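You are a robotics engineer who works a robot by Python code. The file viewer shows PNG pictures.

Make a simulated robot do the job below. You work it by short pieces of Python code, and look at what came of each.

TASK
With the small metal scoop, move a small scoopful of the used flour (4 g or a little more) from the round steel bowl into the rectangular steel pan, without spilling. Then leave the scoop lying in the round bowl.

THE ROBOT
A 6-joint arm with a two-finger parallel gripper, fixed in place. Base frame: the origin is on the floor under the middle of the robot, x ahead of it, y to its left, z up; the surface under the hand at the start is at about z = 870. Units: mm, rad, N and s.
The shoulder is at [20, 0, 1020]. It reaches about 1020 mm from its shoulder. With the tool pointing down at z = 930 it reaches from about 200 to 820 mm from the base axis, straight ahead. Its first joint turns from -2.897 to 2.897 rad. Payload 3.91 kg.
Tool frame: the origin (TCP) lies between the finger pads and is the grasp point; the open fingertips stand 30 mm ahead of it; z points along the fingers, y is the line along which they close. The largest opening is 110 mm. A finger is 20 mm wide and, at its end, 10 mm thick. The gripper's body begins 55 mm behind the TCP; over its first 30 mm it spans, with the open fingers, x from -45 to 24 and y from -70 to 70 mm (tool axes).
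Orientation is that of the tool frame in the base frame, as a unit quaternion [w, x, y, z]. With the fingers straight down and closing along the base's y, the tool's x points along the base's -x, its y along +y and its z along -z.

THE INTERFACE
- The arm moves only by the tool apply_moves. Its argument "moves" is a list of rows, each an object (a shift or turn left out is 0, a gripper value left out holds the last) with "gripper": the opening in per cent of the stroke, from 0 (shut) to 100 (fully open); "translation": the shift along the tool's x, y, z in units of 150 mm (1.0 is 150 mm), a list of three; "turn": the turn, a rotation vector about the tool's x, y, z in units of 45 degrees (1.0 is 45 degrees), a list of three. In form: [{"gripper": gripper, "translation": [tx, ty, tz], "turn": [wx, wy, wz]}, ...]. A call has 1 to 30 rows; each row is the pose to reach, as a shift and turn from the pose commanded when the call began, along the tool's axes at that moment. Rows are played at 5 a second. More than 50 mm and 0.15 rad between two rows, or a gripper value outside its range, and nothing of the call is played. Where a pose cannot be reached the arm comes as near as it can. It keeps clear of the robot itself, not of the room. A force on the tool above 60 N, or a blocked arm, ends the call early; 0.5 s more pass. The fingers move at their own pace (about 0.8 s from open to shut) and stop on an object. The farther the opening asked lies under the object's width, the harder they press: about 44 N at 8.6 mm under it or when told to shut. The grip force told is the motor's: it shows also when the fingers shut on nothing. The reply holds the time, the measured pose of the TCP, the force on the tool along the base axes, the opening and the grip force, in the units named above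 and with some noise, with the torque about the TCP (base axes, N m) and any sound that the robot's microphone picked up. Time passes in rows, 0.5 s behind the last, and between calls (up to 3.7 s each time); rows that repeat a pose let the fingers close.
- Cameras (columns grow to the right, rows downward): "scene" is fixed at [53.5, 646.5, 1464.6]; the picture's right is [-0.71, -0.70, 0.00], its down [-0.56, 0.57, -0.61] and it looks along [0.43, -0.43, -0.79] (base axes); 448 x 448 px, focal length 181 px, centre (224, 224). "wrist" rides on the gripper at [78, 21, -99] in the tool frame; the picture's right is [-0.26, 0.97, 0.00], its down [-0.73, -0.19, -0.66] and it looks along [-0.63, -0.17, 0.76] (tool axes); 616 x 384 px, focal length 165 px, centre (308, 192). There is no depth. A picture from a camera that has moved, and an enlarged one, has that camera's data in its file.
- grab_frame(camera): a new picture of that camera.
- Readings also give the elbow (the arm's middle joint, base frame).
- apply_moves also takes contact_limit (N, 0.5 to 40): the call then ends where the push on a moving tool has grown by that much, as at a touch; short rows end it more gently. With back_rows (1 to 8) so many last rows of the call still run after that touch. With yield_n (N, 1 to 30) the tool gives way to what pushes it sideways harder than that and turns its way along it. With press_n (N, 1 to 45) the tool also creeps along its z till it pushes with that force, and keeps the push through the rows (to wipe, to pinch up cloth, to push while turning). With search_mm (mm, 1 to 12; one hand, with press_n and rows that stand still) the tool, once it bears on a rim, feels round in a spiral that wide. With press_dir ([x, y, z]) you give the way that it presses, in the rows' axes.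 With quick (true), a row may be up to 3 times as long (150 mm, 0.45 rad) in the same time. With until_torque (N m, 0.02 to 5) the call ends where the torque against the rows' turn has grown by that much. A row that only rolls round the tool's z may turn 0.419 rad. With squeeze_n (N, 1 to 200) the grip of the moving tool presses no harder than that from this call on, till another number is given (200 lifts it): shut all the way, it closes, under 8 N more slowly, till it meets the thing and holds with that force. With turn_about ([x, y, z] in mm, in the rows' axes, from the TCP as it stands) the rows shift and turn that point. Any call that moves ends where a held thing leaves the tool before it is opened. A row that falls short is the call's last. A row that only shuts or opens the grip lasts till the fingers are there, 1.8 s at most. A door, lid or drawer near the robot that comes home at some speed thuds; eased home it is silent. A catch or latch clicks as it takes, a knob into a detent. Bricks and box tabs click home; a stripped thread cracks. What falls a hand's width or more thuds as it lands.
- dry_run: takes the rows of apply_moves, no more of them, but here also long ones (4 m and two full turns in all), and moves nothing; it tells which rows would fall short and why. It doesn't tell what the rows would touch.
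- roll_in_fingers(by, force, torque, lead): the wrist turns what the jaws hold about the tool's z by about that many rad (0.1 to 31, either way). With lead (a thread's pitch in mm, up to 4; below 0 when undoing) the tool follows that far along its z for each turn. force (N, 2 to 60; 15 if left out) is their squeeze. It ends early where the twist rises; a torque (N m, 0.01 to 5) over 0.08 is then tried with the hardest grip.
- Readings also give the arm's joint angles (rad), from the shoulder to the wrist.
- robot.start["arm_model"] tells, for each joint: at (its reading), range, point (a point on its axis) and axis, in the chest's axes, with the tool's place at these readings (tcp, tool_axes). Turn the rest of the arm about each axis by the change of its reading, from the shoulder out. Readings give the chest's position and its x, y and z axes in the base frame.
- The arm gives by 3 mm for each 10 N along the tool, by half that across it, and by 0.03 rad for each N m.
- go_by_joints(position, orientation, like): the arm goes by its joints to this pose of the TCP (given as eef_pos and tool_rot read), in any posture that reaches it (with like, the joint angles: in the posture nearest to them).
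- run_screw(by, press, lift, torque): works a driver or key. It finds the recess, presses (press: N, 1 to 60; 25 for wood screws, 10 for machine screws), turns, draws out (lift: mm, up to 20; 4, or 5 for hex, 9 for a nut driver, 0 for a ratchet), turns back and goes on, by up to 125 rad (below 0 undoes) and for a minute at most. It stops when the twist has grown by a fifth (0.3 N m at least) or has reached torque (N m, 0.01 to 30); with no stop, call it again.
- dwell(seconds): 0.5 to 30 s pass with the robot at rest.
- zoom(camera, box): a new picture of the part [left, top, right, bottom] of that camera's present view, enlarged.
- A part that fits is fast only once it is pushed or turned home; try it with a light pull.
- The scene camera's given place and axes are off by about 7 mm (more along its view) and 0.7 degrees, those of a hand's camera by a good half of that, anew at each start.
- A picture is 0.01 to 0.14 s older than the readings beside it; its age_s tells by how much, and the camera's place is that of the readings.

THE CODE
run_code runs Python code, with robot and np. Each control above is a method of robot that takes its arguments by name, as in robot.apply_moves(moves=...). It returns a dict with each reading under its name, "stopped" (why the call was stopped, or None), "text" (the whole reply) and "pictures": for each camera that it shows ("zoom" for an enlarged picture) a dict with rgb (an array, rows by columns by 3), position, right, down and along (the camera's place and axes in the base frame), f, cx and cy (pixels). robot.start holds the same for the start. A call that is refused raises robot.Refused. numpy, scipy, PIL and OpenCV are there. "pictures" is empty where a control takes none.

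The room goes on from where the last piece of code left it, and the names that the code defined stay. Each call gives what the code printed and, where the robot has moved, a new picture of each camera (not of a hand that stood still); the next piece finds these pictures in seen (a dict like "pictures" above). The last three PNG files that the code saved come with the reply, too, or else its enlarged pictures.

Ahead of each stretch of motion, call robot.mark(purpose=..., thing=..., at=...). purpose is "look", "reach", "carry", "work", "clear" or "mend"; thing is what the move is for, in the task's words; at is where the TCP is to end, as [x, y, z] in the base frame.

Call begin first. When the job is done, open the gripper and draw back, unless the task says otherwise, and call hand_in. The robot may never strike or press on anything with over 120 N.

Request:
begin()

```text
The code runs in /workdir/runs/start0.
clock: 0.0
eef_pos: [186.2, 382.9, 1243.0]
tool_rot: [0.0, 0.0, 1.0, 0.0]
wrist_force: [-0.1, 0.1, -0.3]
torque: [-0.01, 0.0, 0.01]
grip_width: 110.1
grasp_force: 0.1
joint angles: [-1.161, 0.11, 0.0, 1.367, 0.0, 1.663, 1.161]
elbow: [27.6, 16.5, 1445.4]
chest position: [-0.3, 0.4, 1019.7]
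chest axes: [[1.0, 0.0, 0.0], [0.0, 1.0, 0.0], [0.0, 0.0, 1.0]]
at 0 s; pictures: scene, wrist
```

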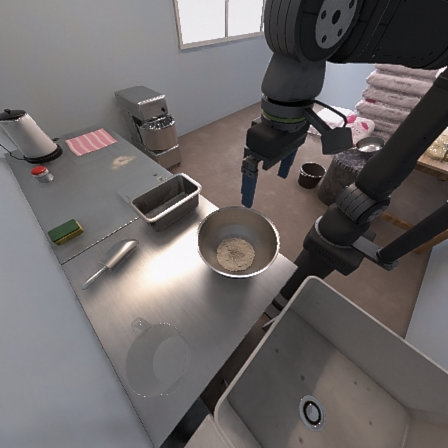

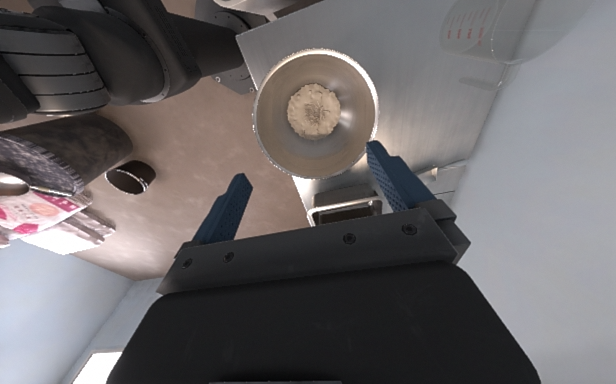

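```python
print(robot.start.keys())
print(robot.start['arm_model'])
print(robot.start['text'])
for k,v in robot.start['pictures'].items():
    print(k,{a:b for a,b in v.items() if a!='rgb'})
from PIL import Image
def zs(cam,box,name):
    r=robot.zoom(camera=cam,box=box)
    p=r['pictures']['zoom']
    Image.fromarray(p['rgb']).save(name+'.png')
    print(name,p['rgb'].shape,{a:b for a,b in p.items() if a!='rgb'})
    return p
z1=zs('scene',[70,220,150,300],'z1')
z2=zs('scene',[188,192,288,292],'z2')
z3=zs('scene',[120,160,210,250],'z3')
```

```text
dict_keys(['stopped', 'text', 'clock', 'eef_pos', 'tool_rot', 'wrist_force', 'torque', 'grip_width', 'grasp_force', 'joint angles', 'elbow', 'chest position', 'chest axes', 'pictures', 'arm_model'])
{'at': [-1.16082, 0.11048, 0.0, 1.36694, -0.00017, 1.66417, 1.16082], 'range': [[-2.86234, 2.86234], [-1.46608, 2.05949], [0.0, 0.0], [0.03491, 2.6529], [-2.86234, 2.86234], [-2.00713, 2.00713], [-3.00197, 3.00197]], 'point': [[20.0, 0.0, -170.0], [20.0, 0.0, 0.0], [25.5, 12.7, 125.2], [26.6, 15.1, 420.7], [78.5, 134.6, 402.8], [186.4, 383.0, 428.2], [186.4, 383.0, 358.2]], 'axis': [[0.0, 0.0, -1.0], [-0.9171, 0.3985, 0.0], [0.0, 0.0, 0.0], [-0.9171, 0.3985, 0.0], [0.3968, 0.9132, 0.0932], [-0.9171, 0.3986, -0.0001], [0.0001, 0.0, -1.0]], 'slides': [False, False, False, False, False, False, False], 'tcp': [186.4, 383.0, 223.2], 'tool_axes': [[-1.0, -0.0001, -0.0001], [-0.0001, 1.0, 0.0], [0.0001, 0.0, -1.0]]}
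clock: 0.0
eef_pos: [186.2, 382.9, 1243.0]
tool_rot: [0.0, 0.0, 1.0, 0.0]
wrist_force: [-0.1, 0.1, -0.3]
torque: [-0.01, 0.0, 0.01]
grip_width: 110.1
grasp_force: 0.1
joint angles: [-1.161, 0.11, 0.0, 1.367, 0.0, 1.663, 1.161]
elbow: [27.6, 16.5, 1445.4]
chest position: [-0.3, 0.4, 1019.7]
chest axes: [[1.0, 0.0, 0.0], [0.0, 1.0, 0.0], [0.0, 0.0, 1.0]]
scene {'position': array([  53.5,  646.5, 1464.6]), 'right': array([-0.7133, -0.7008,  0.    ]), 'down': array([-0.5555,  0.5655, -0.6096]), 'along': array([ 0.4272, -0.4349, -0.7927]), 'f': 181.0, 'cx': 224.0, 'cy': 224.0, 'age_s': 0.066}
wrist {'position': array([ 108.3,  404.7, 1343. ]), 'right': array([2.583e-01, 9.660e-01, 8.000e-04]), 'down': array([ 0.7297, -0.1956,  0.6551]), 'along': array([ 0.633 , -0.1686, -0.7555]), 'f': 164.7, 'cx': 308.0, 'cy': 192.0, 'age_s': 0.041}
z1 (448, 448, 3) {'position': array([  53.5,  646.5, 1464.6]), 'right': array([-0.7133, -0.7008,  0.    ]), 'down': array([-0.5555,  0.5655, -0.6096]), 'along': array([ 0.4272, -0.4349, -0.7927]), 'f': 1013.9, 'cx': 862.4, 'cy': 22.4, 'age_s': 0.066}
z2 (448, 448, 3) {'position': array([  53.5,  646.5, 1464.6]), 'right': array([-0.7133, -0.7008,  0.    ]), 'down': array([-0.5555,  0.5655, -0.6096]), 'along': array([ 0.4272, -0.4349, -0.7927]), 'f': 811.1, 'cx': 161.3, 'cy': 143.4, 'age_s': 0.066}
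z3 (448, 448, 3) {'position': array([  53.5,  646.5, 1464.6]), 'right': array([-0.7133, -0.7008,  0.    ]), 'down': array([-0.5555,  0.5655, -0.6096]), 'along': array([ 0.4272, -0.4349, -0.7927]), 'f': 901.2, 'cx': 517.7, 'cy': 318.6, 'age_s': 0.066}
at 0 s; pictures: z1.png, z2.png, z3.png
```

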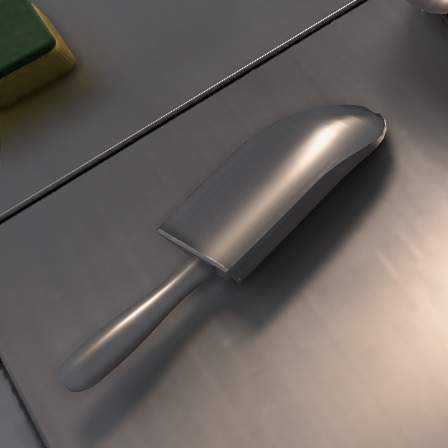

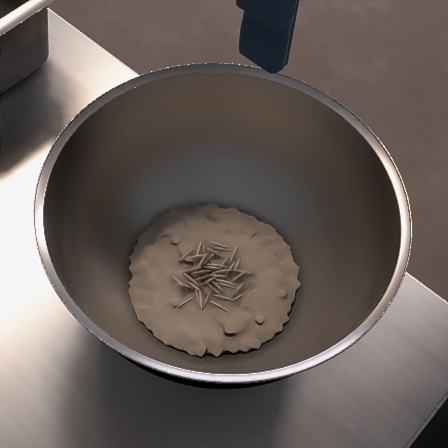

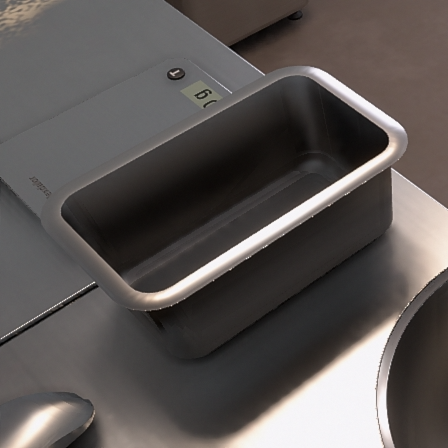

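```python
z4=zs('wrist',[244,40,388,184],'z4')
z5=zs('wrist',[380,120,480,220],'z5')
z6=zs('wrist',[280,80,344,144],'z6')
```

```text
z4 (384, 616, 3) {'position': array([ 108.3,  404.7, 1343. ]), 'right': array([2.583e-01, 9.660e-01, 8.000e-04]), 'down': array([ 0.7297, -0.1956,  0.6551]), 'along': array([ 0.633 , -0.1686, -0.7555]), 'f': 439.3, 'cx': 286.7, 'cy': 405.3, 'age_s': 0.041}
z5 (384, 616, 3) {'position': array([ 108.3,  404.7, 1343. ]), 'right': array([2.583e-01, 9.660e-01, 8.000e-04]), 'down': array([ 0.7297, -0.1956,  0.6551]), 'along': array([ 0.633 , -0.1686, -0.7555]), 'f': 632.5, 'cx': -160.5, 'cy': 276.5, 'age_s': 0.041}
z6 (384, 616, 3) {'position': array([ 108.3,  404.7, 1343. ]), 'right': array([2.583e-01, 9.660e-01, 8.000e-04]), 'down': array([ 0.7297, -0.1956,  0.6551]), 'along': array([ 0.633 , -0.1686, -0.7555]), 'f': 988.3, 'cx': 284.0, 'cy': 672.0, 'age_s': 0.041}
at 0 s; pictures: z4.png, z5.png, z6.png
```

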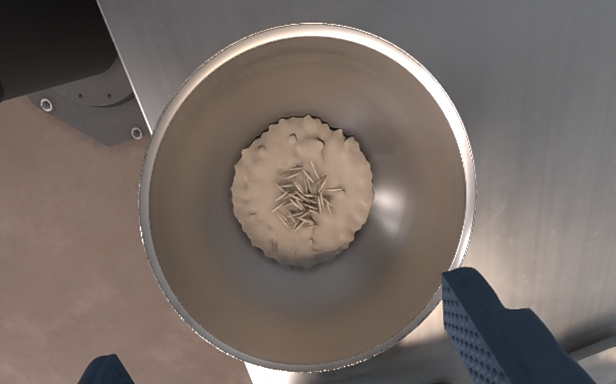

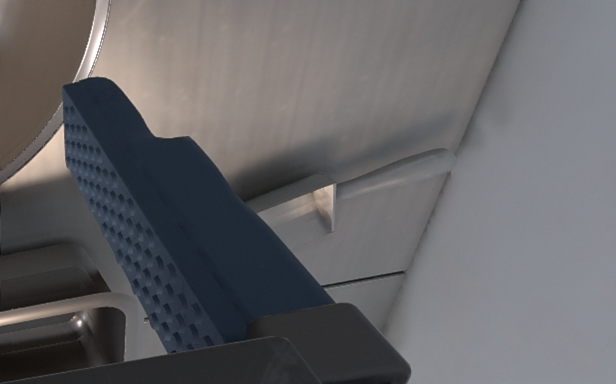

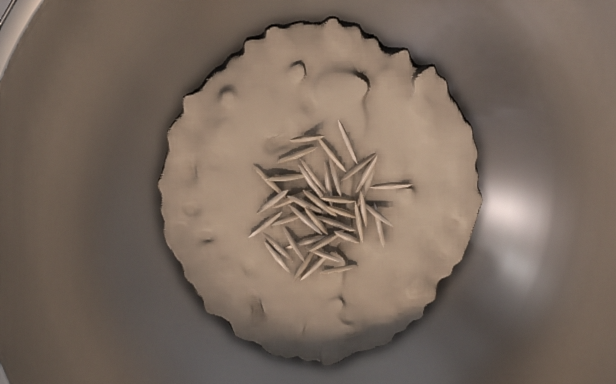

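```python
import cv2
from scipy.spatial.transform import Rotation as Rot, Slerp
from scipy.optimize import least_squares
np.set_printoptions(precision=2,suppress=True)
def ray(p,u,v):
    d=np.array(p['along'])+np.array(p['right'])*(u-p['cx'])/p['f']+np.array(p['down'])*(v-p['cy'])/p['f']
    return np.array(p['position'],float),d/np.linalg.norm(d)
def onz(p,u,v,z):
    o,d=ray(p,u,v); return o+d*(z-o[2])/d[2]
def proj(p,X):
    X=np.atleast_2d(X)-np.array(p['position']); a=X@np.array(p['along'])
    return np.c_[p['cx']+p['f']*(X@np.array(p['right']))/a,p['cy']+p['f']*(X@np.array(p['down']))/a]
def tri(*obs):
    A=np.zeros((3,3));b=np.zeros(3);R=[]
    for p,u,v in obs:
        o,d=ray(p,u,v);M=np.eye(3)-np.outer(d,d);A+=M;b+=M@o;R.append((o,M))
    X=np.linalg.solve(A,b)
    return X,[round(float(np.linalg.norm(M@(X-o))),1) for o,M in R]
print('handle end',tri((z1,65,384),(z5,456,158)))
print('handle root',tri((z1,203,265),(z5,338,192)))
print('back corner far',tri((z1,159,230),(z5,333,232)))
print('back corner near',tri((z1,228,271),(z5,335,182)))
print('flour centre',tri((z2,213,272),(z4,303,198)))
# bowl rim
rim2=[(35,215),(60,140),(130,81),(215,63),(300,84),(375,141),(411,230),(385,305),(320,364),(235,383),(150,365),(70,305)]
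rim4=[(308,23),(215,55),(160,120),(139,200),(165,295),(230,355),(310,372),(390,345),(465,255),(476,190),(455,108),(390,42)]
def circres(x,sets):
    r=[]
    for p,pts in sets:
        for u,v in pts:
            X=onz(p,u,v,x[2]); r.append(np.hypot(X[0]-x[0],X[1]-x[1])-x[3])
    return r
s=least_squares(circres,[230,400,980,120],args=([(z2,rim2),(z4,rim4)],));print('rim',s.x,np.array(s.fun))
fl2=[(128,280),(145,232),(210,205),(270,228),(300,280),(275,333),(210,356),(150,332)]
fl4=[(232,192),(252,142),(305,115),(355,140),(374,192),(352,243),(303,268),(250,243)]
s=least_squares(circres,[230,400,900,60],args=([(z2,fl2),(z4,fl4)],));print('flour',s.x,np.array(s.fun))
for z in (870,880,890,900): print(z,onz(z1,65,384,z),onz(z1,203,265,z),onz(z1,159,230,z),onz(z1,228,271,z),onz(z1,378,113,z))
z7=zs('scene',[95,230,145,280],'z7')
z8=zs('scene',[140,165,180,205],'z8')
z9=zs('wrist',[295,170,395,240],'z9')
```

```text
handle end (array([502.74, 828.59, 885.15]), [3.2, 3.2])
handle root (array([516.25, 742.96, 884.72]), [4.4, 4.4])
back corner far (array([566.77, 753.36, 877.95]), [2.7, 2.7])
back corner near (array([497.85, 733.11, 891.07]), [3.5, 3.5])
flour centre (array([244.23, 387.33, 873.48]), [4.3, 4.3])
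rim [244.81 386.76 980.16 133.62] [ 1.43  0.89  2.37  2.32 -3.13 -5.18 -3.28 -5.09 -2.11 -1.25 -1.83 -1.48
  3.61  3.75  3.06  3.02  1.67  0.51 -0.58 -3.33 -0.49  0.27  1.7   3.16]
flour [246.46 386.21 864.71  71.29] [ 0.98  2.26  0.67 -2.41 -1.44 -4.85 -3.12  0.65  2.28  2.54  4.24  1.64
  0.48 -2.99 -0.85 -0.09]
870 [518.58 833.65 870.  ] [533.83 745.44 870.  ] [577.33 754.77 870.  ] [518.81 736.27 870.  ] [557.68 611.72 870.  ]
880 [510.75 830.51 880.  ] [525.75 743.78 880.  ] [568.52 752.95 880.  ] [510.99 734.76 880.  ] [549.2 612.3 880. ]
890 [502.93 827.36 890.  ] [517.67 742.12 890.  ] [559.71 751.13 890.  ] [503.16 733.25 890.  ] [540.72 612.89 890.  ]
900 [495.11 824.21 900.  ] [509.59 740.45 900.  ] [550.9  749.31 900.  ] [495.34 731.74 900.  ] [532.24 613.47 900.  ]
z7 (448, 448, 3) {'position': array([  53.5,  646.5, 1464.6]), 'right': array([-0.71, -0.7 ,  0.  ]), 'down': array([-0.56,  0.57, -0.61]), 'along': array([ 0.43, -0.43, -0.79]), 'f': 1622.2, 'cx': 1155.8, 'cy': -53.8, 'age_s': 0.066}
z8 (448, 448, 3) {'position': array([  53.5,  646.5, 1464.6]), 'right': array([-0.71, -0.7 ,  0.  ]), 'down': array([-0.56,  0.57, -0.61]), 'along': array([ 0.43, -0.43, -0.79]), 'f': 2027.7, 'cx': 940.8, 'cy': 660.8, 'age_s': 0.066}
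z9 (384, 616, 3) {'position': array([ 108.3,  404.7, 1343. ]), 'right': array([0.26, 0.97, 0.  ]), 'down': array([ 0.73, -0.2 ,  0.66]), 'along': array([ 0.63, -0.17, -0.76]), 'f': 903.6, 'cx': 105.0, 'cy': 120.7, 'age_s': 0.041}
at 0 s; pictures: z7.png, z8.png, z9.png
```

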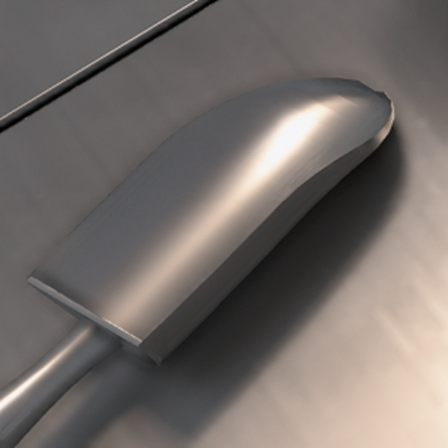

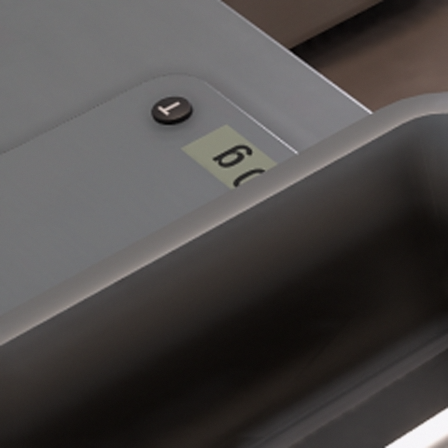

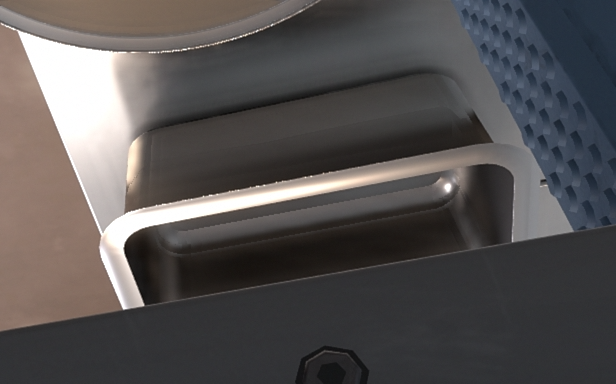

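```python
S0=robot.start['pictures']['scene'];W0=robot.start['pictures']['wrist']
print('wall', onz(z1,0,365,870),onz(z1,50,447,870),onz(S0,155,446,870),onz(z5,521,0,870),onz(z5,405,272,870))
print('seam', onz(z1,0,220,870),onz(z1,365,0,870),onz(z5,405,272,870),onz(z5,322,287,870))
print('counter corner',onz(S0,297,266,870),onz(W0,236,36,870),tri((S0,297,266),(W0,236,36)))
print('pan',tri((z3,402,150),(z9,105,232)),tri((z3,143,308),(z9,522,150)))
for z in (950,960,970): print(z,[onz(z3,u,v,z) for u,v in [(405,145),(143,308),(42,205),(300,66)]])
am=robot.start['arm_model']
AT=np.array(am['at']);PT=np.array(am['point']);AX=np.array(am['axis']);RG=np.array(am['range']);CH=np.array(robot.start['chest position'])
TCP0=np.array(am['tcp']);R0=np.array(am['tool_axes']).T
def fk(q,full=False):
    R=np.eye(3);t=np.zeros(3);pts=[]
    for i in range(7):
        pts.append(R@PT[i]+t+CH)
        if i==2: continue
        Ri=Rot.from_rotvec(AX[i]/np.linalg.norm(AX[i])*(q[i]-AT[i])).as_matrix()
        t=t+R@(PT[i]-Ri@PT[i]);R=R@Ri
    if full: return R@TCP0+t+CH,R@R0,np.array(pts)
    return R@TCP0+t+CH,R@R0
IDX=[0,1,3,4,5,6]
def ik(p,R,q0):
    def f(x):
        q=np.zeros(7);q[IDX]=x;pp,RR=fk(q)
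        return np.r_[pp-p,200*Rot.from_matrix(RR@R.T).as_rotvec()]
    x0=np.clip(np.array(q0)[IDX],RG[IDX,0]+1e-4,RG[IDX,1]-1e-4)
    s=least_squares(f,x0,bounds=(RG[IDX,0],RG[IDX,1]))
    q=np.zeros(7);q[IDX]=s.x
    return q,np.linalg.norm(s.fun)
za=zs('scene',[76,256,116,296],'za')
zb=zs('wrist',[420,150,470,190],'zb')
zc=zs('scene',[0,150,300,448],'zc')
```

```text
wall [557.32 856.23 870.  ] [488.17 852.71 870.  ] [ 60.37 849.48 870.  ] [377.43 839.86 870.  ] [643.15 838.47 870.  ]
seam [657.33 823.54 870.  ] [655.86 567.45 870.  ] [643.15 838.47 870.  ] [643.69 763.93 870.  ]
counter corner [ 60.26 273.3  870.  ] [ 49.51 265.3  870.  ] (array([ 54.63, 266.22, 863.83]), [6.3, 6.3])
pan (array([551.01, 286.92, 926.19]), [2.7, 2.7]) (array([526.17, 549.35, 951.82]), [3.0, 3.0])
950 [array([528.58, 298.85, 950.  ]), array([531.92, 548.12, 950.  ]), array([681.6 , 548.54, 950.  ]), array([678.48, 295.52, 950.  ])]
960 [array([519.35, 305.61, 960.  ]), array([522.63, 550.03, 960.  ]), array([669.39, 550.45, 960.  ]), array([666.33, 302.34, 960.  ])]
970 [array([510.11, 312.36, 970.  ]), array([513.33, 551.94, 970.  ]), array([657.18, 552.35, 970.  ]), array([654.19, 309.16, 970.  ])]
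za (448, 448, 3) {'position': array([  53.5,  646.5, 1464.6]), 'right': array([-0.71, -0.7 ,  0.  ]), 'down': array([-0.56,  0.57, -0.61]), 'along': array([ 0.43, -0.43, -0.79]), 'f': 2027.7, 'cx': 1657.6, 'cy': -358.4, 'age_s': 0.066}
zb (384, 616, 3) {'position': array([ 108.3,  404.7, 1343. ]), 'right': array([0.26, 0.97, 0.  ]), 'down': array([ 0.73, -0.2 ,  0.66]), 'along': array([ 0.63, -0.17, -0.76]), 'f': 1581.4, 'cx': -1007.2, 'cy': 403.2, 'age_s': 0.041}
zc (448, 448, 3) {'position': array([  53.5,  646.5, 1464.6]), 'right': array([-0.71, -0.7 ,  0.  ]), 'down': array([-0.56,  0.57, -0.61]), 'along': array([ 0.43, -0.43, -0.79]), 'f': 270.4, 'cx': 334.5, 'cy': 113.5, 'age_s': 0.066}
at 0 s; pictures: za.png, zb.png, zc.png
```

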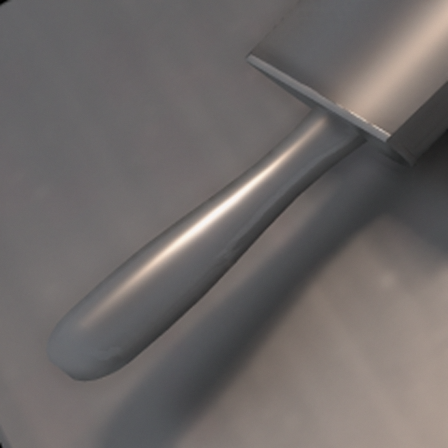

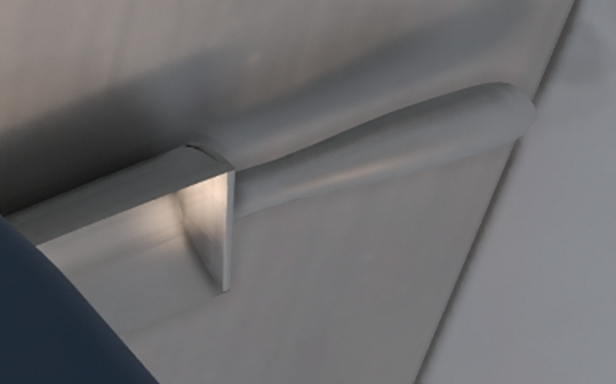

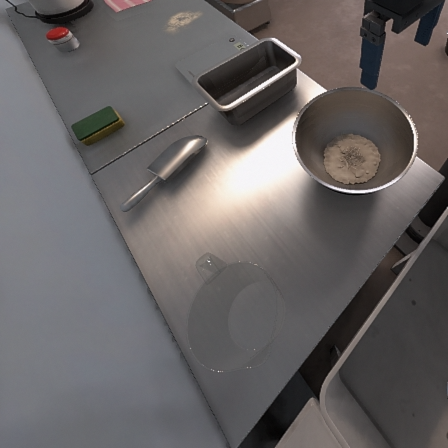

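```python
zd=zs('scene',[200,0,420,220],'zd')
def scoopR(yaw,pitch=0,roll=0):
    # columns a,l,n ; pitch>0 tip down
    return Rot.from_euler('ZYX',[yaw,pitch,roll],degrees=True).as_matrix()
def gripR(phi,rho):
    phi,rho=np.radians([phi,rho])
    y=np.array([0,np.cos(rho),np.sin(rho)]);z0=np.array([0,np.sin(rho),-np.cos(rho)])
    z=z0*np.cos(phi)-np.array([1,0,0])*np.sin(phi)
    return np.c_[np.cross(y,z),y,z]
Rs=scoopR(-80)
for d in (20,30,40,50):
    p=np.array([511,738,908])-Rs[:,0]*d
    for rho in (0,10,15,20,25,30):
        for phi in range(0,60):
            R=Rs@gripR(phi,rho);w=p-R[:,2]*(205+12)
            if np.linalg.norm(w-np.array([20,0,1020]))<814: break
        print(d,rho,phi,end=' | ')
    print()
q,e=ik(np.array([500,762,912]),Rs@gripR(22,18),[-1,1.2,0,.3,0,1.2,2.4]);print(q,e,fk(q,True)[2])
```

```text
zd (448, 448, 3) {'position': array([  53.5,  646.5, 1464.6]), 'right': array([-0.71, -0.7 ,  0.  ]), 'down': array([-0.56,  0.57, -0.61]), 'along': array([ 0.43, -0.43, -0.79]), 'f': 368.7, 'cx': 48.9, 'cy': 456.1, 'age_s': 0.066}
20 0 37 | 20 10 26 | 20 15 21 | 20 20 16 | 20 25 12 | 20 30 8 | 
30 0 40 | 30 10 29 | 30 15 24 | 30 20 19 | 30 25 15 | 30 30 10 | 
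40 0 43 | 40 10 32 | 40 15 27 | 40 20 22 | 40 25 17 | 40 30 13 | 
50 0 46 | 50 10 36 | 50 15 30 | 50 20 25 | 50 25 20 | 50 30 16 | 
[-1.    1.37  0.    0.23  0.05  1.05  2.32] 1.1971766019611517e-11 [[  19.7     0.4   849.7 ]
 [  19.7     0.4  1019.7 ]
 [  86.53  104.05 1045.35]
 [ 239.29  340.81 1134.42]
 [ 308.16  447.65 1100.71]
 [ 455.5   676.16 1092.77]
 [ 470.69  705.47 1031.04]]
at 0 s; pictures: zd.png
```

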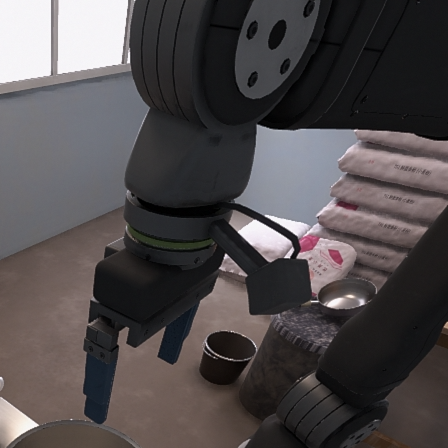

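```python
def q2R(q): return Rot.from_quat([q[1],q[2],q[3],q[0]]).as_matrix()
cmd={'p':np.array([186.3,383.0,1243.0]),'R':q2R([0,0,1,0]),'g':100.}
def mkrows(path):
    rows=[]
    for it in path:
        p,R=it[0],it[1]
        row={'translation':[float(x) for x in cmd['R'].T@(p-cmd['p'])/150],'turn':[float(x) for x in Rot.from_matrix(cmd['R'].T@R).as_rotvec()/(np.pi/4)]}
        if len(it)>2 and it[2] is not None: row['gripper']=float(it[2])
        rows.append(row)
    return rows
LOG=[]
def play(path,**kw):
    r=robot.apply_moves(moves=mkrows(path),**kw)
    if r['stopped'] is None:
        cmd['p'],cmd['R']=np.array(path[-1][0]),np.array(path[-1][1])
    else:
        cmd['p'],cmd['R']=np.array(r['eef_pos']),q2R(r['tool_rot'])
    LOG.append(r)
    print(r['text'])
    print('err',np.array(r['eef_pos'])-cmd['p'],np.degrees(Rot.from_matrix(q2R(r['tool_rot'])@cmd['R'].T).as_rotvec()))
    return r
def ease(t): return t*t*(3-2*t)
def line(p0,R0_,p1,R1,n,g0=None,g1=None):
    rv=Rot.from_matrix(R1@R0_.T).as_rotvec();out=[]
    for i in range(1,n+1):
        s=ease(i/n)
        out.append((p0+(p1-p0)*s,Rot.from_rotvec(rv*s).as_matrix()@R0_,None if g0 is None else g0+(g1-g0)*s))
    return out
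Rg=Rs@gripR(21,19);pg=np.array([500,762,912.]);ppre=pg-85*Rg[:,2]
rv=Rot.from_matrix(Rg@cmd['R'].T).as_rotvec();print(np.degrees(np.linalg.norm(rv)))
pm=cmd['p']+(ppre-cmd['p'])*0.5;Rm=Rot.from_rotvec(rv*0.5).as_matrix()@cmd['R']
print(robot.dry_run(moves=mkrows([(pm,Rm),(ppre,Rg),(pg,Rg),(pg+Rg[:,2]*12,Rg)]))['text'])
robot.mark(purpose='reach',thing='small metal scoop',at=[float(x) for x in pg])
r1=play(line(cmd['p'],cmd['R'],pm,Rm,10,100,70))
W1=r1['pictures']['wrist'];S1=r1['pictures']['scene']
```

```text
80.67930793572164
every row is in reach
clock: 2.5
eef_pos: [332.4, 555.4, 1115.2]
tool_rot: [-0.019, 0.321, 0.938, 0.128]
wrist_force: [1.3, 0.7, -0.2]
torque: [0.02, -0.01, -0.03]
grip_width: 77.0
grasp_force: 0.1
joint angles: [-1.028, 0.553, 0.0, 1.141, 0.096, 1.206, 1.667]
elbow: [122.0, 165.8, 1392.5]
joints allow a turn about the tool's z of: [1.222, -4.538]
chest position: [-0.3, 0.4, 1019.7]
chest axes: [[1.0, 0.0, 0.0], [0.0, 1.0, 0.0001], [0.0, -0.0001, 1.0]]
err [-0.67  0.14  0.18] [ 0.08  0.14 -0.14]
Traceback (most recent call last):
  File "code6", line 36, in <module>
    W1=r1['pictures']['wrist'];S1=r1['pictures']['scene']
       ~~~~~~~~~~~~~~^^^^^^^^^
KeyError: 'wrist'
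at 2 s; pictures: scene, wrist
```

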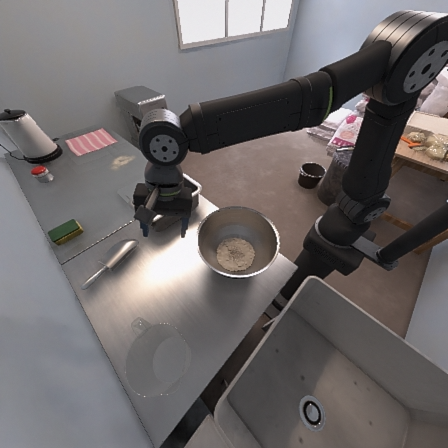

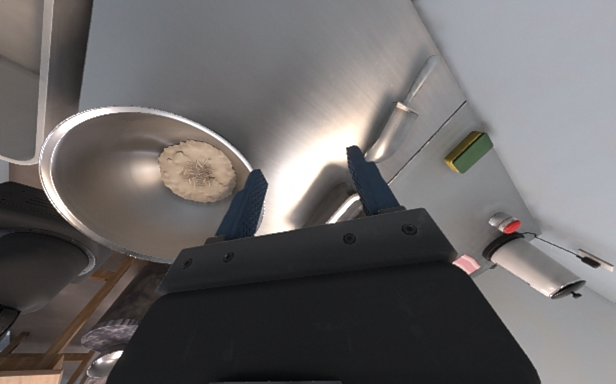

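```python
W1=seen['wrist'];S1=seen['scene']
b1=zs('wrist',[20,95,300,270],'b1')
b2=zs('wrist',[345,48,465,168],'b2')
b3=zs('wrist',[150,135,246,207],'b3')
```

```text
b1 (384, 616, 3) {'position': array([ 280.5,  593.9, 1225.8]), 'right': array([0.79, 0.58, 0.19]), 'down': array([ 0.43, -0.75,  0.51]), 'along': array([ 0.43, -0.32, -0.84]), 'f': 361.5, 'cx': 632.8, 'cy': 212.8, 'age_s': 0.029}
b2 (384, 616, 3) {'position': array([ 280.5,  593.9, 1225.8]), 'right': array([0.79, 0.58, 0.19]), 'down': array([ 0.43, -0.75,  0.51]), 'along': array([ 0.43, -0.32, -0.84]), 'f': 527.1, 'cx': -2.4, 'cy': 460.8, 'age_s': 0.029}
b3 (384, 616, 3) {'position': array([ 280.5,  593.9, 1225.8]), 'right': array([0.79, 0.58, 0.19]), 'down': array([ 0.43, -0.75,  0.51]), 'along': array([ 0.43, -0.32, -0.84]), 'f': 878.5, 'cx': 894.7, 'cy': 304.0, 'age_s': 0.029}
at 2 s; pictures: b1.png, b2.png, b3.png
```

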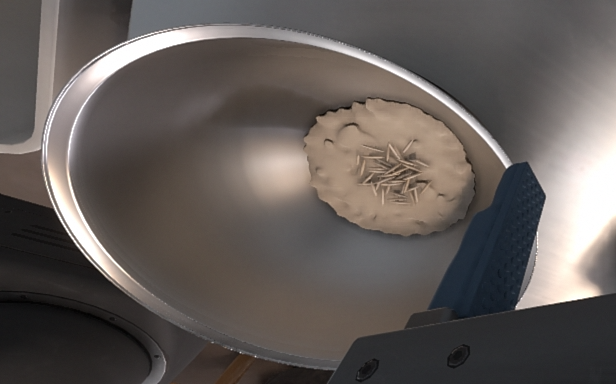

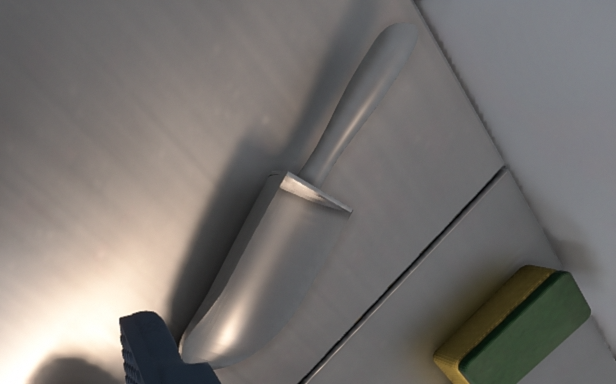

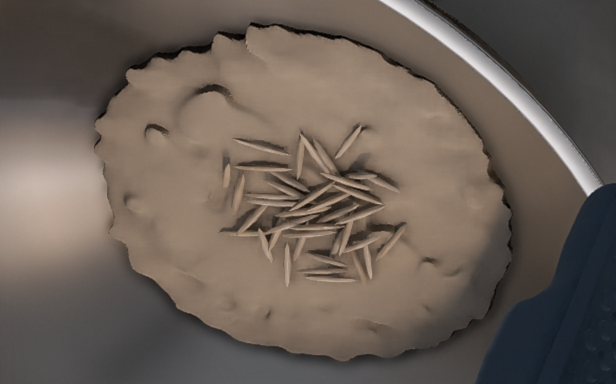

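```python
def isscene(p): return np.linalg.norm(np.array(p['position'])-S0['position'])<1
def corr(p,c):
    k=c[:6] if isscene(p) else c[6:12]
    M=np.c_[p['right'],p['down'],p['along']]
    M2=M@Rot.from_rotvec(np.radians(k[3:])).as_matrix()
    q=dict(p);q['position']=np.array(p['position'])+M@k[:3];q['right'],q['down'],q['along']=M2.T
    return q
def refine_edge(p,pts,w=5):
    return pts
PTS={
 'cn':[(za,388,140,1),(zb,234,169,1),(b2,287,172,1)],
 'cf':[(za,248,57,1),(zb,229,290,1),(b2,353,211,1)],
 'he':[(za,62,368,3),(zb,535,115,3),(b2,406,24,3)],
 'seam':[(z5,405,272,1),(b2,505,167,1),(zc,90,174,2)],
 'sp1':[(z6,411,186,1),(b3,361,125,1),(z2,178,307,1)],
 'sp2':[(z6,340,122,1),(b3,234,139,1),(z2,228,310,1.5)],
 'sp3':[(z6,250,237,1),(b3,287,287,1)],
 'corner':[(zc,444,176,2),(W0,236,36,3)],
}
rimb1=[(43,160),(62,91),(120,42),(225,24),(330,38),(420,78),(490,133),(537,245),(300,366),(200,337),(110,281),(62,222)]
flb3=[(97,140),(130,75),(200,47),(265,26),(345,40),(430,85),(480,145),(511,235),(480,305),(420,345),(340,357),(230,333),(140,270),(110,225)]
CIRC={'rim':[(z2,rim2),(z4,rim4),(b1,rimb1)],'fl':[(z2,fl2),(z4,fl4),(b3,flb3)]}
CW={'rim':1.0,'fl':2.0}
EXTRA=[]
def BA():
    names=list(PTS);cn=list(CIRC)
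    x0=np.r_[np.zeros(12),np.concatenate([tri(*[(p,u,v) for p,u,v,s in PTS[k]])[0] for k in names]),np.concatenate([[243,387,950,100] for k in cn])]
    def f(x):
        c=x[:12];r=list(c/np.array([4,4,6,.4,.4,.4,2.3,2.3,3.5,.25,.25,.25]))
        for i,k in enumerate(names):
            X=x[12+3*i:15+3*i]
            for p,u,v,s in PTS[k]:
                r+=list((proj(corr(p,c),X)[0]-[u,v])/p['f']/(0.002*s))
        for X,p,u,v,s in EXTRA:
            r+=list((proj(corr(p,c),X)[0]-[u,v])/p['f']/(0.002*s))
        o=12+3*len(names)
        for i,k in enumerate(cn):
            r+=list(np.array(circres(x[o+4*i:o+4*i+4],[(corr(p,c),pts) for p,pts in CIRC[k]]))/CW[k])
        return r
    s=least_squares(f,x0,loss='soft_l1');x=s.x
    sd=np.sqrt(np.diag(np.linalg.inv(s.jac.T@s.jac)))
    print('cost',s.cost,len(s.fun),'cam',x[:12])
    out={}
    for i,k in enumerate(names): out[k]=x[12+3*i:15+3*i];print(k,out[k],sd[12+3*i:15+3*i],tri(*[(corr(p,x[:12]),u,v) for p,u,v,_ in PTS[k]])[1])
    o=12+3*len(names)
    for i,k in enumerate(cn): out[k]=x[o+4*i:o+4*i+4];print(k,out[k],sd[o+4*i:o+4*i+4])
    return x[:12],out
CAL,G=BA()
print('tip',tri((corr(z7,CAL),386,96),(corr(b2,CAL),186,362)))
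print('root',tri((corr(za,CAL),335,130),(corr(b2,CAL),313,178),(corr(zb,CAL),238,192)))
```

```text
cost 17.606899989300125 122 cam [ 0.16 -1.18 -1.54 -0.07  0.71 -0.33 -0.58 -0.61  0.58  0.08  0.28  0.23]
cn [480.92 724.09 907.48] [3.47 3.09 6.04] [0.2, 0.2, 0.4]
cf [547.2  743.71 895.07] [4.71 3.49 6.78] [0.3, 0.1, 0.4]
he [485.73 816.21 900.16] [5.73 5.97 8.82] [1.3, 2.8, 2.0]
seam [651.04 848.23 864.81] [8.18 6.18 9.05] [0.5, 1.0, 1.3]
sp1 [238.41 429.09 884.8 ] [1.64 1.9  3.87] [0.6, 0.6, 1.0]
sp2 [206.21 404.93 889.24] [1.73 1.97 3.77] [0.5, 0.3, 0.6]
sp3 [239.7  356.72 890.93] [1.69 1.91 3.91] [0.5, 0.5]
corner [ 51.8  272.81 884.9 ] [ 2.66  4.9  10.55] [0.6, 0.6]
rim [236.92 388.75 993.69 129.42] [1.64 1.65 3.3  0.55]
fl [236.89 389.18 885.16  68.08] [1.69 1.98 3.97 0.58]
tip (array([525.32, 606.42, 893.61]), [0.3, 0.3])
root (array([503.05, 736.  , 897.05]), [0.7, 1.6, 1.8])
at 2 s; pictures: none, as the robot has not moved
```

```python
pg=np.array([495,762,906.]);ppre=pg-80*Rg[:,2]
robot.mark(purpose='reach',thing='small metal scoop',at=[float(x) for x in pg])
r2=play(line(cmd['p'],cmd['R'],ppre,Rg,11,70,42))
c1=zs('wrist',[228,70,388,230],'c1')
c2=zs('scene',[60,170,200,310],'c2')
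```

```text
clock: 5.2
eef_pos: [475.2, 729.8, 976.1]
tool_rot: [-0.033, 0.6, 0.762, 0.239]
wrist_force: [0.5, 0.6, -0.3]
torque: [0.01, 0.0, 0.0]
grip_width: 45.9
grasp_force: 0.0
joint angles: [-1.009, 1.136, 0.0, 0.525, 0.017, 0.991, 2.335]
elbow: [217.8, 309.9, 1222.7]
joints allow a turn about the tool's z of: [0.524, -5.236]
chest position: [-0.3, 0.4, 1019.7]
chest axes: [[1.0, 0.0, 0.0], [0.0, 1.0, 0.0], [0.0, 0.0, 1.0]]
err [-0.83  0.26 -0.52] [-0.09  0.02  0.01]
c1 (384, 616, 3) {'position': array([ 450.1,  763.2, 1099.1]), 'right': array([ 0.97, -0.07,  0.23]), 'down': array([-0.13, -0.95,  0.27]), 'along': array([ 0.2 , -0.29, -0.94]), 'f': 395.3, 'cx': 308.0, 'cy': 292.8, 'age_s': 0.043}
c2 (448, 448, 3) {'position': array([  53.5,  646.5, 1464.6]), 'right': array([-0.71, -0.7 ,  0.  ]), 'down': array([-0.56,  0.57, -0.61]), 'along': array([ 0.43, -0.43, -0.79]), 'f': 579.3, 'cx': 524.8, 'cy': 172.8, 'age_s': 0.068}
at 5 s; pictures: scene, wrist, c1.png, c2.png
```

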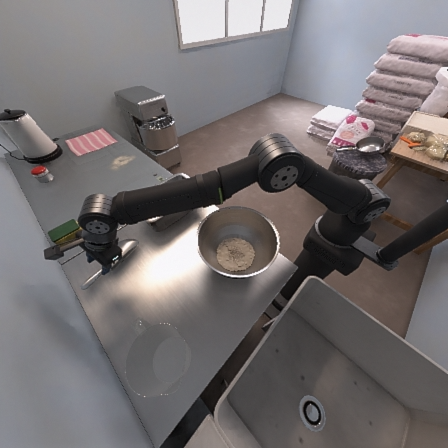

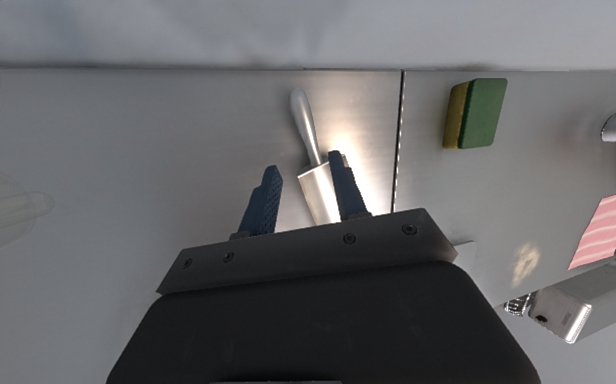

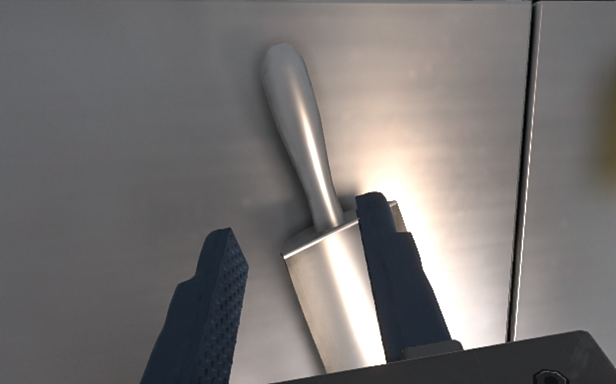

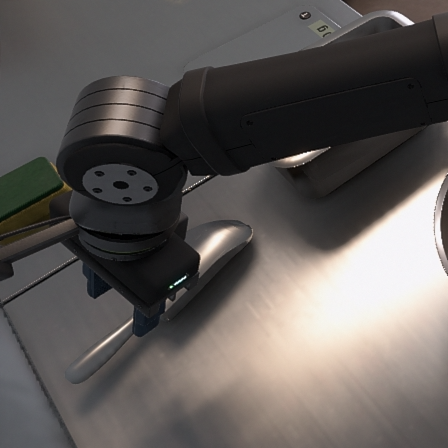

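```python
W2=seen['wrist'];S2=seen['scene']
c3=zs('wrist',[262,82,362,182],'c3')
c4=zs('wrist',[258,135,360,199],'c4')
c5=zs('wrist',[385,55,515,155],'c5')
```

```text
c3 (384, 616, 3) {'position': array([ 450.1,  763.2, 1099.1]), 'right': array([ 0.97, -0.07,  0.23]), 'down': array([-0.13, -0.95,  0.27]), 'along': array([ 0.2 , -0.29, -0.94]), 'f': 632.5, 'cx': 292.6, 'cy': 422.4, 'age_s': 0.043}
c4 (384, 616, 3) {'position': array([ 450.1,  763.2, 1099.1]), 'right': array([ 0.97, -0.07,  0.23]), 'down': array([-0.13, -0.95,  0.27]), 'along': array([ 0.2 , -0.29, -0.94]), 'f': 988.3, 'cx': 302.0, 'cy': 342.0, 'age_s': 0.043}
c5 (384, 616, 3) {'position': array([ 450.1,  763.2, 1099.1]), 'right': array([ 0.97, -0.07,  0.23]), 'down': array([-0.13, -0.95,  0.27]), 'along': array([ 0.2 , -0.29, -0.94]), 'f': 632.5, 'cx': -237.3, 'cy': 526.1, 'age_s': 0.043}
at 5 s; pictures: c3.png, c4.png, c5.png
```

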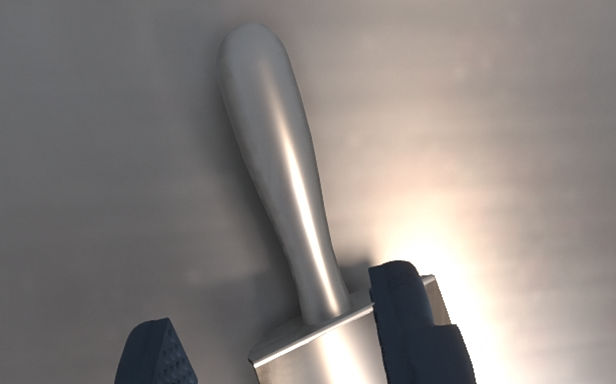

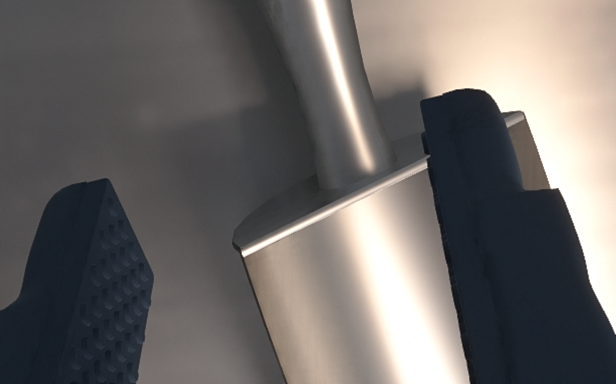

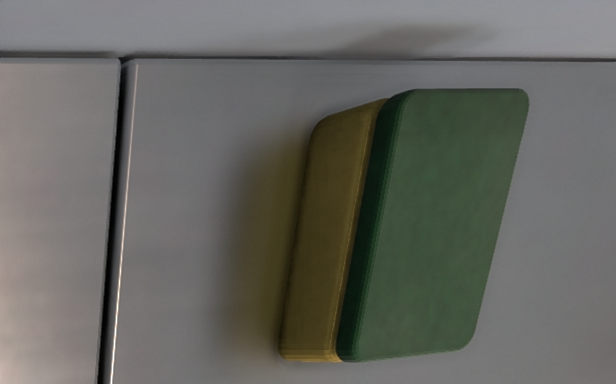

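```python
PTS['cn'].append((c4,242,254,1));PTS['cf'].append((c4,523,115,1));PTS['he'].append((c3,248,24,3));PTS['seam'].append((c5,124,61,1))
PTS['tip']=[(z7,386,96,2),(b2,186,362,2)]
CAL,G=BA()
# handle silhouettes: fit axis + radius profile
sil=[(c3,[(218,70),(222,100),(233,135),(247,170),(263,205),(278,240),(291,275),(300,310)],[(287,55),(299,90),(309,125),(316,160),(323,200),(329,235),(336,265),(347,295)]),
(za,[(75,310),(110,275),(150,243),(200,207),(250,169),(280,143),(305,116)],[(125,363),(160,334),(200,298),(240,254),(280,207),(310,179),(350,149)]),
(b2,[(381,34),(364,58),(349,83),(337,107),(326,131),(315,151),(303,168)],[(414,48),(398,75),(379,103),(361,127),(343,149),(331,167),(322,183)]),
(zb,[(490,84),(440,95),(390,113),(340,135),(290,155),(250,166)],[(510,138),(460,153),(410,167),(360,180),(310,195),(250,214)])]
KN=np.array([0,10,20,30,40,50,60,70,80.])
def hres(x):
    A=np.array([x[0],735,x[1]]);B=np.array([x[2],815,x[3]]);e=(B-A)/np.linalg.norm(B-A);r=[]
    for p,L1,L2 in sil:
        pc=corr(p,CAL)
        for u,v in L1+L2:
            o,d=ray(pc,u,v);n=np.cross(e,d);dist=abs((o-A)@n)/np.linalg.norm(n)
            t=np.linalg.lstsq(np.c_[e,-d],o-A,rcond=None)[0][0]
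            r.append(dist-np.interp(t,KN,x[4:]))
    return np.r_[r,0.1*np.diff(x[4:],2)]
s=least_squares(hres,np.r_[503,895,486,898,np.ones(9)*9]);print(s.x,s.fun)
HA=np.array([s.x[0],735,s.x[1]]);HB=np.array([s.x[2],815,s.x[3]])
# fingertip corners in the tool frame
Rt=q2R(r2['tool_rot']);pt=np.array(r2['eef_pos'])
for c in ([10,-23,30],[-10,-23,30],[10,23,30],[-10,23,30]): print(c,proj(corr(c4,CAL),pt+Rt@np.array(c)),proj(c4,pt+Rt@np.array(c)))
```

```text
cost 18.867430450086243 134 cam [ 1.06 -0.83 -2.44 -0.13  0.63 -0.35 -0.79 -1.65  0.38  0.08  0.32  0.21]
cn [480.23 724.99 907.  ] [1.5  1.49 3.35] [0.6, 0.3, 0.2, 0.3]
cf [547.4  745.32 893.43] [1.59 1.45 3.52] [0.3, 0.3, 0.5, 0.1]
he [489.79 821.9  893.34] [2.18 2.36 5.32] [1.1, 2.8, 2.4, 1.0]
seam [653.09 851.7  861.28] [2.55 1.99 4.49] [0.5, 0.6, 1.8, 1.1]
sp1 [237.81 429.38 883.27] [1.48 1.85 3.68] [0.6, 0.5, 1.0]
sp2 [205.54 405.14 887.76] [1.55 1.92 3.66] [0.5, 0.3, 0.6]
sp3 [239.17 356.86 889.52] [1.57 1.89 3.8 ] [0.6, 0.6]
corner [ 50.86 272.7  883.54] [ 2.43  4.81 10.67] [0.5, 0.5]
tip [527.14 607.4  889.83] [19.41  1.81 25.75] [0.3, 0.3]
rim [236.27 388.98 992.61 129.67] [1.47 1.6  3.33 0.49]
fl [236.3  389.4  883.68  68.25] [1.54 1.94 3.85 0.54]
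[510.48 887.8  488.94 894.47   8.34   7.6    6.94   7.69   8.75  10.
  10.87  10.72   9.77] [ 0.12  1.1   0.81  0.64  0.55  0.66  0.66  0.51  0.65  0.44  0.47  0.57
  0.74  0.57  0.27  0.3   0.06  0.29  0.15  0.13  0.29  0.21  0.64 -0.37
 -0.68 -0.45 -0.54 -1.28 -1.13 -0.69 -0.34 -0.12  0.04  0.06 -0.4  -0.23
 -0.08  0.55  0.17  0.25  0.51 -0.25 -0.44 -0.5  -0.53  0.22  0.13  0.06
  0.36  1.09 -0.44 -1.73 -1.9  -1.29 -0.25 -0.62  0.01  0.14  0.03  0.02
 -0.04 -0.1  -0.08]
[10, -23, 30] [[129.85 174.69]] [[131.39 162.4 ]]
[-10, -23, 30] [[174.55 276.66]] [[175.94 265.03]]
[10, 23, 30] [[430.19 102.55]] [[430.94  90.6 ]]
[-10, 23, 30] [[452.44 215.39]] [[453.22 204.26]]
at 5 s; pictures: none, as the robot has not moved
```

```python
EXTRA[:]=[(pt+Rt@np.array([10,-23.9,30]),c4,108,179,2.5),(pt+Rt@np.array([-10,-23.9,30]),c4,153,277,2.5),(pt+Rt@np.array([10,23.9,30]),c4,420,101,2.5)]
CAL,G=BA()
s=least_squares(hres,np.r_[503,895,486,898,np.ones(9)*9]);print(s.x,s.fun)
HA=np.array([s.x[0],735,s.x[1]]);HB=np.array([s.x[2],815,s.x[3]])
p0=np.array(robot.start['eef_pos']);Rr=q2R(robot.start['tool_rot'])
print(proj(corr(z2,CAL),[p0+Rr@np.array(c) for c in ([10,56,30],[-10,56,30],[10,65,28],[-10,65,28])]))
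print(proj(corr(zd,CAL),[p0+Rr@np.array(c) for c in ([10,-56,30],[-10,-56,30])]))
print('sponge bottom',tri((corr(c5,CAL),281,356),(corr(b2,CAL),435,357),(corr(z1,CAL),74,63)))
print('sponge bottom2',tri((corr(c5,CAL),318,122),(corr(b2,CAL),527,265)))
```

```text
cost 20.541879096829653 140 cam [-1.41 -0.23 -1.51 -0.11  0.72 -0.13  1.77 -1.97  1.03  0.03  0.16  0.42]
cn [482.23 725.04 907.61] [0.69 0.6  2.39] [0.6, 0.2, 0.1, 0.3]
cf [549.16 744.99 894.15] [0.94 0.56 2.65] [0.3, 0.2, 0.5, 0.1]
he [492.14 821.52 894.07] [1.54 1.73 4.73] [1.1, 2.7, 2.3, 0.9]
seam [654.44 850.22 862.45] [2.31 1.38 3.86] [0.5, 0.6, 1.8, 1.2]
sp1 [239.04 431.12 883.33] [0.98 1.18 2.42] [0.6, 0.6, 1.1]
sp2 [206.69 407.06 887.85] [1.05 1.21 2.37] [0.6, 0.3, 0.6]
sp3 [240.08 358.71 889.64] [1.15 1.31 2.61] [0.7, 0.7]
corner [ 51.68 275.78 884.06] [ 2.    4.44 10.04] [0.6, 0.6]
tip [527.91 607.6  891.17] [19.3   1.38 25.49] [0.3, 0.3]
rim [237.19 390.81 992.68 129.46] [0.99 0.88 1.96 0.37]
fl [237.33 391.2  883.85  68.16] [1.12 1.32 2.6  0.51]
[512.39 888.4  491.26 895.02   8.33   7.56   6.91   7.69   8.75  10.
  10.84  10.7    9.72] [ 0.15  1.06  0.81  0.64  0.57  0.67  0.66  0.5   0.61  0.41  0.48  0.56
  0.72  0.55  0.24  0.26  0.03  0.26  0.12  0.1   0.27  0.19  0.61 -0.33
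 -0.64 -0.4  -0.51 -1.25 -1.1  -0.66 -0.38 -0.2  -0.02  0.   -0.46 -0.29
 -0.12  0.61  0.22  0.3   0.56 -0.19 -0.39 -0.45 -0.48  0.23  0.15  0.07
  0.38  1.11 -0.42 -1.74 -1.9  -1.3  -0.26 -0.62  0.01  0.14  0.03  0.02
 -0.04 -0.1  -0.08]
[[291.11  66.83]
 [255.04  42.98]
 [278.29  74.83]
 [241.95  50.41]]
[[173.5  366.46]
 [157.77 358.09]]
sponge bottom (array([741.4 , 736.3 , 869.35]), [0.4, 0.5, 0.6])
sponge bottom2 (array([743.14, 827.87, 867.32]), [0.3, 0.3])
at 5 s; pictures: none, as the robot has not moved
```

```python
BC=np.array([237.2,391.0]);ZB=869.;ZR=992.7
def prof(r0=25,n=80):
    t=np.linspace(0,np.pi/2,n)
    P=np.c_[r0+(121-r0)*np.sin(t),ZR-(ZR-ZB)*np.cos(t)]
    return np.r_[np.c_[np.linspace(0,r0,12),np.full(12,ZB)],P,np.c_[np.linspace(122,130,6),np.full(6,ZR)]]
PROF=prof()
def bowlclear(X):
    r=np.hypot(X[:,0]-BC[0],X[:,1]-BC[1]);z=X[:,2]
    d=np.sqrt(((np.c_[r,z][:,None,:]-PROF[None])**2).sum(2)).min(1)
    under=(r<130)&(z<np.interp(r,PROF[:,0],PROF[:,1]))
    return np.where(under,-d,d)
def box(x,y,z,n=5):
    return np.array(np.meshgrid(np.linspace(*x,n),np.linspace(*y,n),np.linspace(*z,n))).reshape(3,-1).T
ang=np.linspace(0,2*np.pi,16,endpoint=False)
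HAND=np.r_[box((-45,24),(-70,70),(-85,-55)),box((-40,24),(-62,62),(-115,-85),4),box((-12,12),(-30,30),(-55,30),4),
  np.concatenate([np.c_[42*np.cos(ang),42*np.sin(ang),np.full(16,z)] for z in np.arange(-110,-180,-10)]),
  np.concatenate([np.c_[62*np.cos(ang),62*np.sin(ang),np.full(16,z)] for z in np.arange(-175,-245,-10)]),
  box((60,115),(-5,50),(-135,-82),3)]
RS0=scoopR(-75.2,0,-11);OS0=HA.copy()   # scoop frame: origin at handle root
eh=(HB-HA)/np.linalg.norm(HB-HA)
# tip from the symmetry plane
for p,u,v in PTS['tip'][0][:3],PTS['tip'][1][:3]:
    o,d=ray(corr(p,CAL),u,v);X=o+d*((OS0-o)@RS0[:,1])/(d@RS0[:,1]);print(X,RS0.T@(X-OS0))
print(RS0.T@(G['cn']-OS0),RS0.T@(G['cf']-OS0),RS0.T@(G['he']-OS0))
TIP=np.array([133,0,-17.])
for t in (24,35):
  for rho in (6,10,14,18,22):
    hp=HA+eh*t
    for phi in range(60):
        R=scoopR(-75.2)@gripR(phi,rho);p=hp-R[:,2]*17
        if np.linalg.norm(p-205*R[:,2]-np.array([20,0,1020]))<818: break
    Hs=(HAND@R.T+p-OS0)@RS0
    out=[]
    for rr,th in [(-20,55),(10,48),(40,42),(68,35),(68,29),(90,26),(105,17),(115,8)]:
        Rr=scoopR(0,th,0);tp=np.r_[BC[0]+rr,BC[1],np.interp(abs(rr),PROF[:,0],PROF[:,1])]
        out.append(bowlclear((Hs-TIP)@Rr.T+tp).min())
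    tips=box((-10,10),(-28,28),(30,30),2)@R.T+p
    print(t,rho,phi,np.array(out),tips[:,2].min())
```

```text
[543.27 606.49 873.13] [132.14   0.   -15.56]
[542.45 608.22 871.32] [130.25  -0.   -17.4 ]
[  1.93 -34.78  12.81] [-0.26 36.31 12.91] [-88.82   1.4    6.05]
24 6 30 [-11.68  -6.37   6.81   6.59  13.45  14.51  19.07  29.82] 871.2196605785159
24 10 24 [-6.94 -0.89 11.32  6.21 11.28 15.31 20.4  30.05] 869.7523335525378
24 14 19 [-1.24 11.82  7.4   9.8  11.07 12.98 19.94 28.66] 868.4563117701199
24 18 15 [ 3.38  7.55  3.68  8.84 10.28 10.56 17.6  25.96] 867.2592810610568
24 22 10 [ 3.45  5.78  5.2   8.76  7.77  7.98 15.27 23.1 ] 866.3464284524564
35 6 33 [-9.02 -8.3   0.55 12.38 17.53 16.88 23.47 32.64] 872.0061664484899
35 10 28 [-9.31 -3.68  6.56  9.72 15.4  19.99 22.77 32.15] 870.4030304530866
35 14 23 [-3.44  6.24 11.62 10.23 12.84 17.49 21.81 30.44] 869.0163434836979
35 18 18 [ 2.69  8.89  7.27 12.18 12.03 14.42 20.37 28.01] 867.8424964632278
35 22 14 [ 1.43  6.66  6.34 10.97  9.32 11.23 17.45 24.47] 866.7651107480608
at 5 s; pictures: none, as the robot has not moved
```

```python
Rg=scoopR(-75.2)@gripR(20,15);hp=HA+eh*27;pg=hp-Rg[:,2]*18
print(pg,np.linalg.norm(pg-205*Rg[:,2]-np.array([20,0,1020])),(box((-10,10),(-27,27),(30,30),2)@Rg.T+pg)[:,2].min(),(HAND@Rg.T+pg)[:,1].max())
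path=line(cmd['p'],cmd['R'],pg,Rg,9,42,31)
# settle the sideways offset early
off=(pg-cmd['p']);ax=Rg[:,2]*(off@Rg[:,2]);lat=off-ax
path=[(cmd['p']+ax*ease((i+1)/9)+lat*ease(min(1,(i+1)/5)),path[min(8,i*2)][1],path[i][2]) for i in range(9)]
d=robot.dry_run(moves=mkrows(path));print(d['text'])
if 'every row is in reach' in d['text']:
    robot.mark(purpose='reach',thing='small metal scoop',at=[float(x) for x in pg])
    r3=play(path)
    d1=zs('wrist',[208,60,408,240],'d1')
    d2=zs('scene',[65,215,150,300],'d2')
```

```text
[502.85 753.95 906.89] 814.6401501012433 869.3709908698723 835.9576914792837
every row is in reach
clock: 7.2
eef_pos: [501.6, 754.6, 905.8]
tool_rot: [-0.058, 0.579, 0.787, 0.206]
wrist_force: [0.3, -0.5, 0.0]
torque: [0.0, 0.01, 0.0]
grip_width: 36.1
grasp_force: 0.1
joint angles: [-0.979, 1.421, 0.0, 0.124, 0.105, 1.178, 2.229]
elbow: [248.2, 339.6, 1111.8]
joints allow a turn about the tool's z of: [0.698, -5.236]
chest position: [-0.3, 0.4, 1019.7]
chest axes: [[1.0, 0.0, 0.0], [0.0, 1.0, 0.0], [0.0, 0.0, 1.0]]
err [-1.25  0.65 -1.09] [-0.08  0.09 -0.13]
d1 (384, 616, 3) {'position': array([ 482.8,  788.8, 1029.2]), 'right': array([0.99, 0.01, 0.16]), 'down': array([-0.04, -0.95,  0.3 ]), 'along': array([ 0.16, -0.31, -0.94]), 'f': 351.4, 'cx': 308.0, 'cy': 281.6, 'age_s': 0.016}
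d2 (448, 448, 3) {'position': array([  53.5,  646.5, 1464.6]), 'right': array([-0.71, -0.7 ,  0.  ]), 'down': array([-0.56,  0.57, -0.61]), 'along': array([ 0.43, -0.43, -0.79]), 'f': 954.2, 'cx': 838.0, 'cy': 47.4, 'age_s': 0.108}
at 7 s; pictures: scene, wrist, d1.png, d2.png
```

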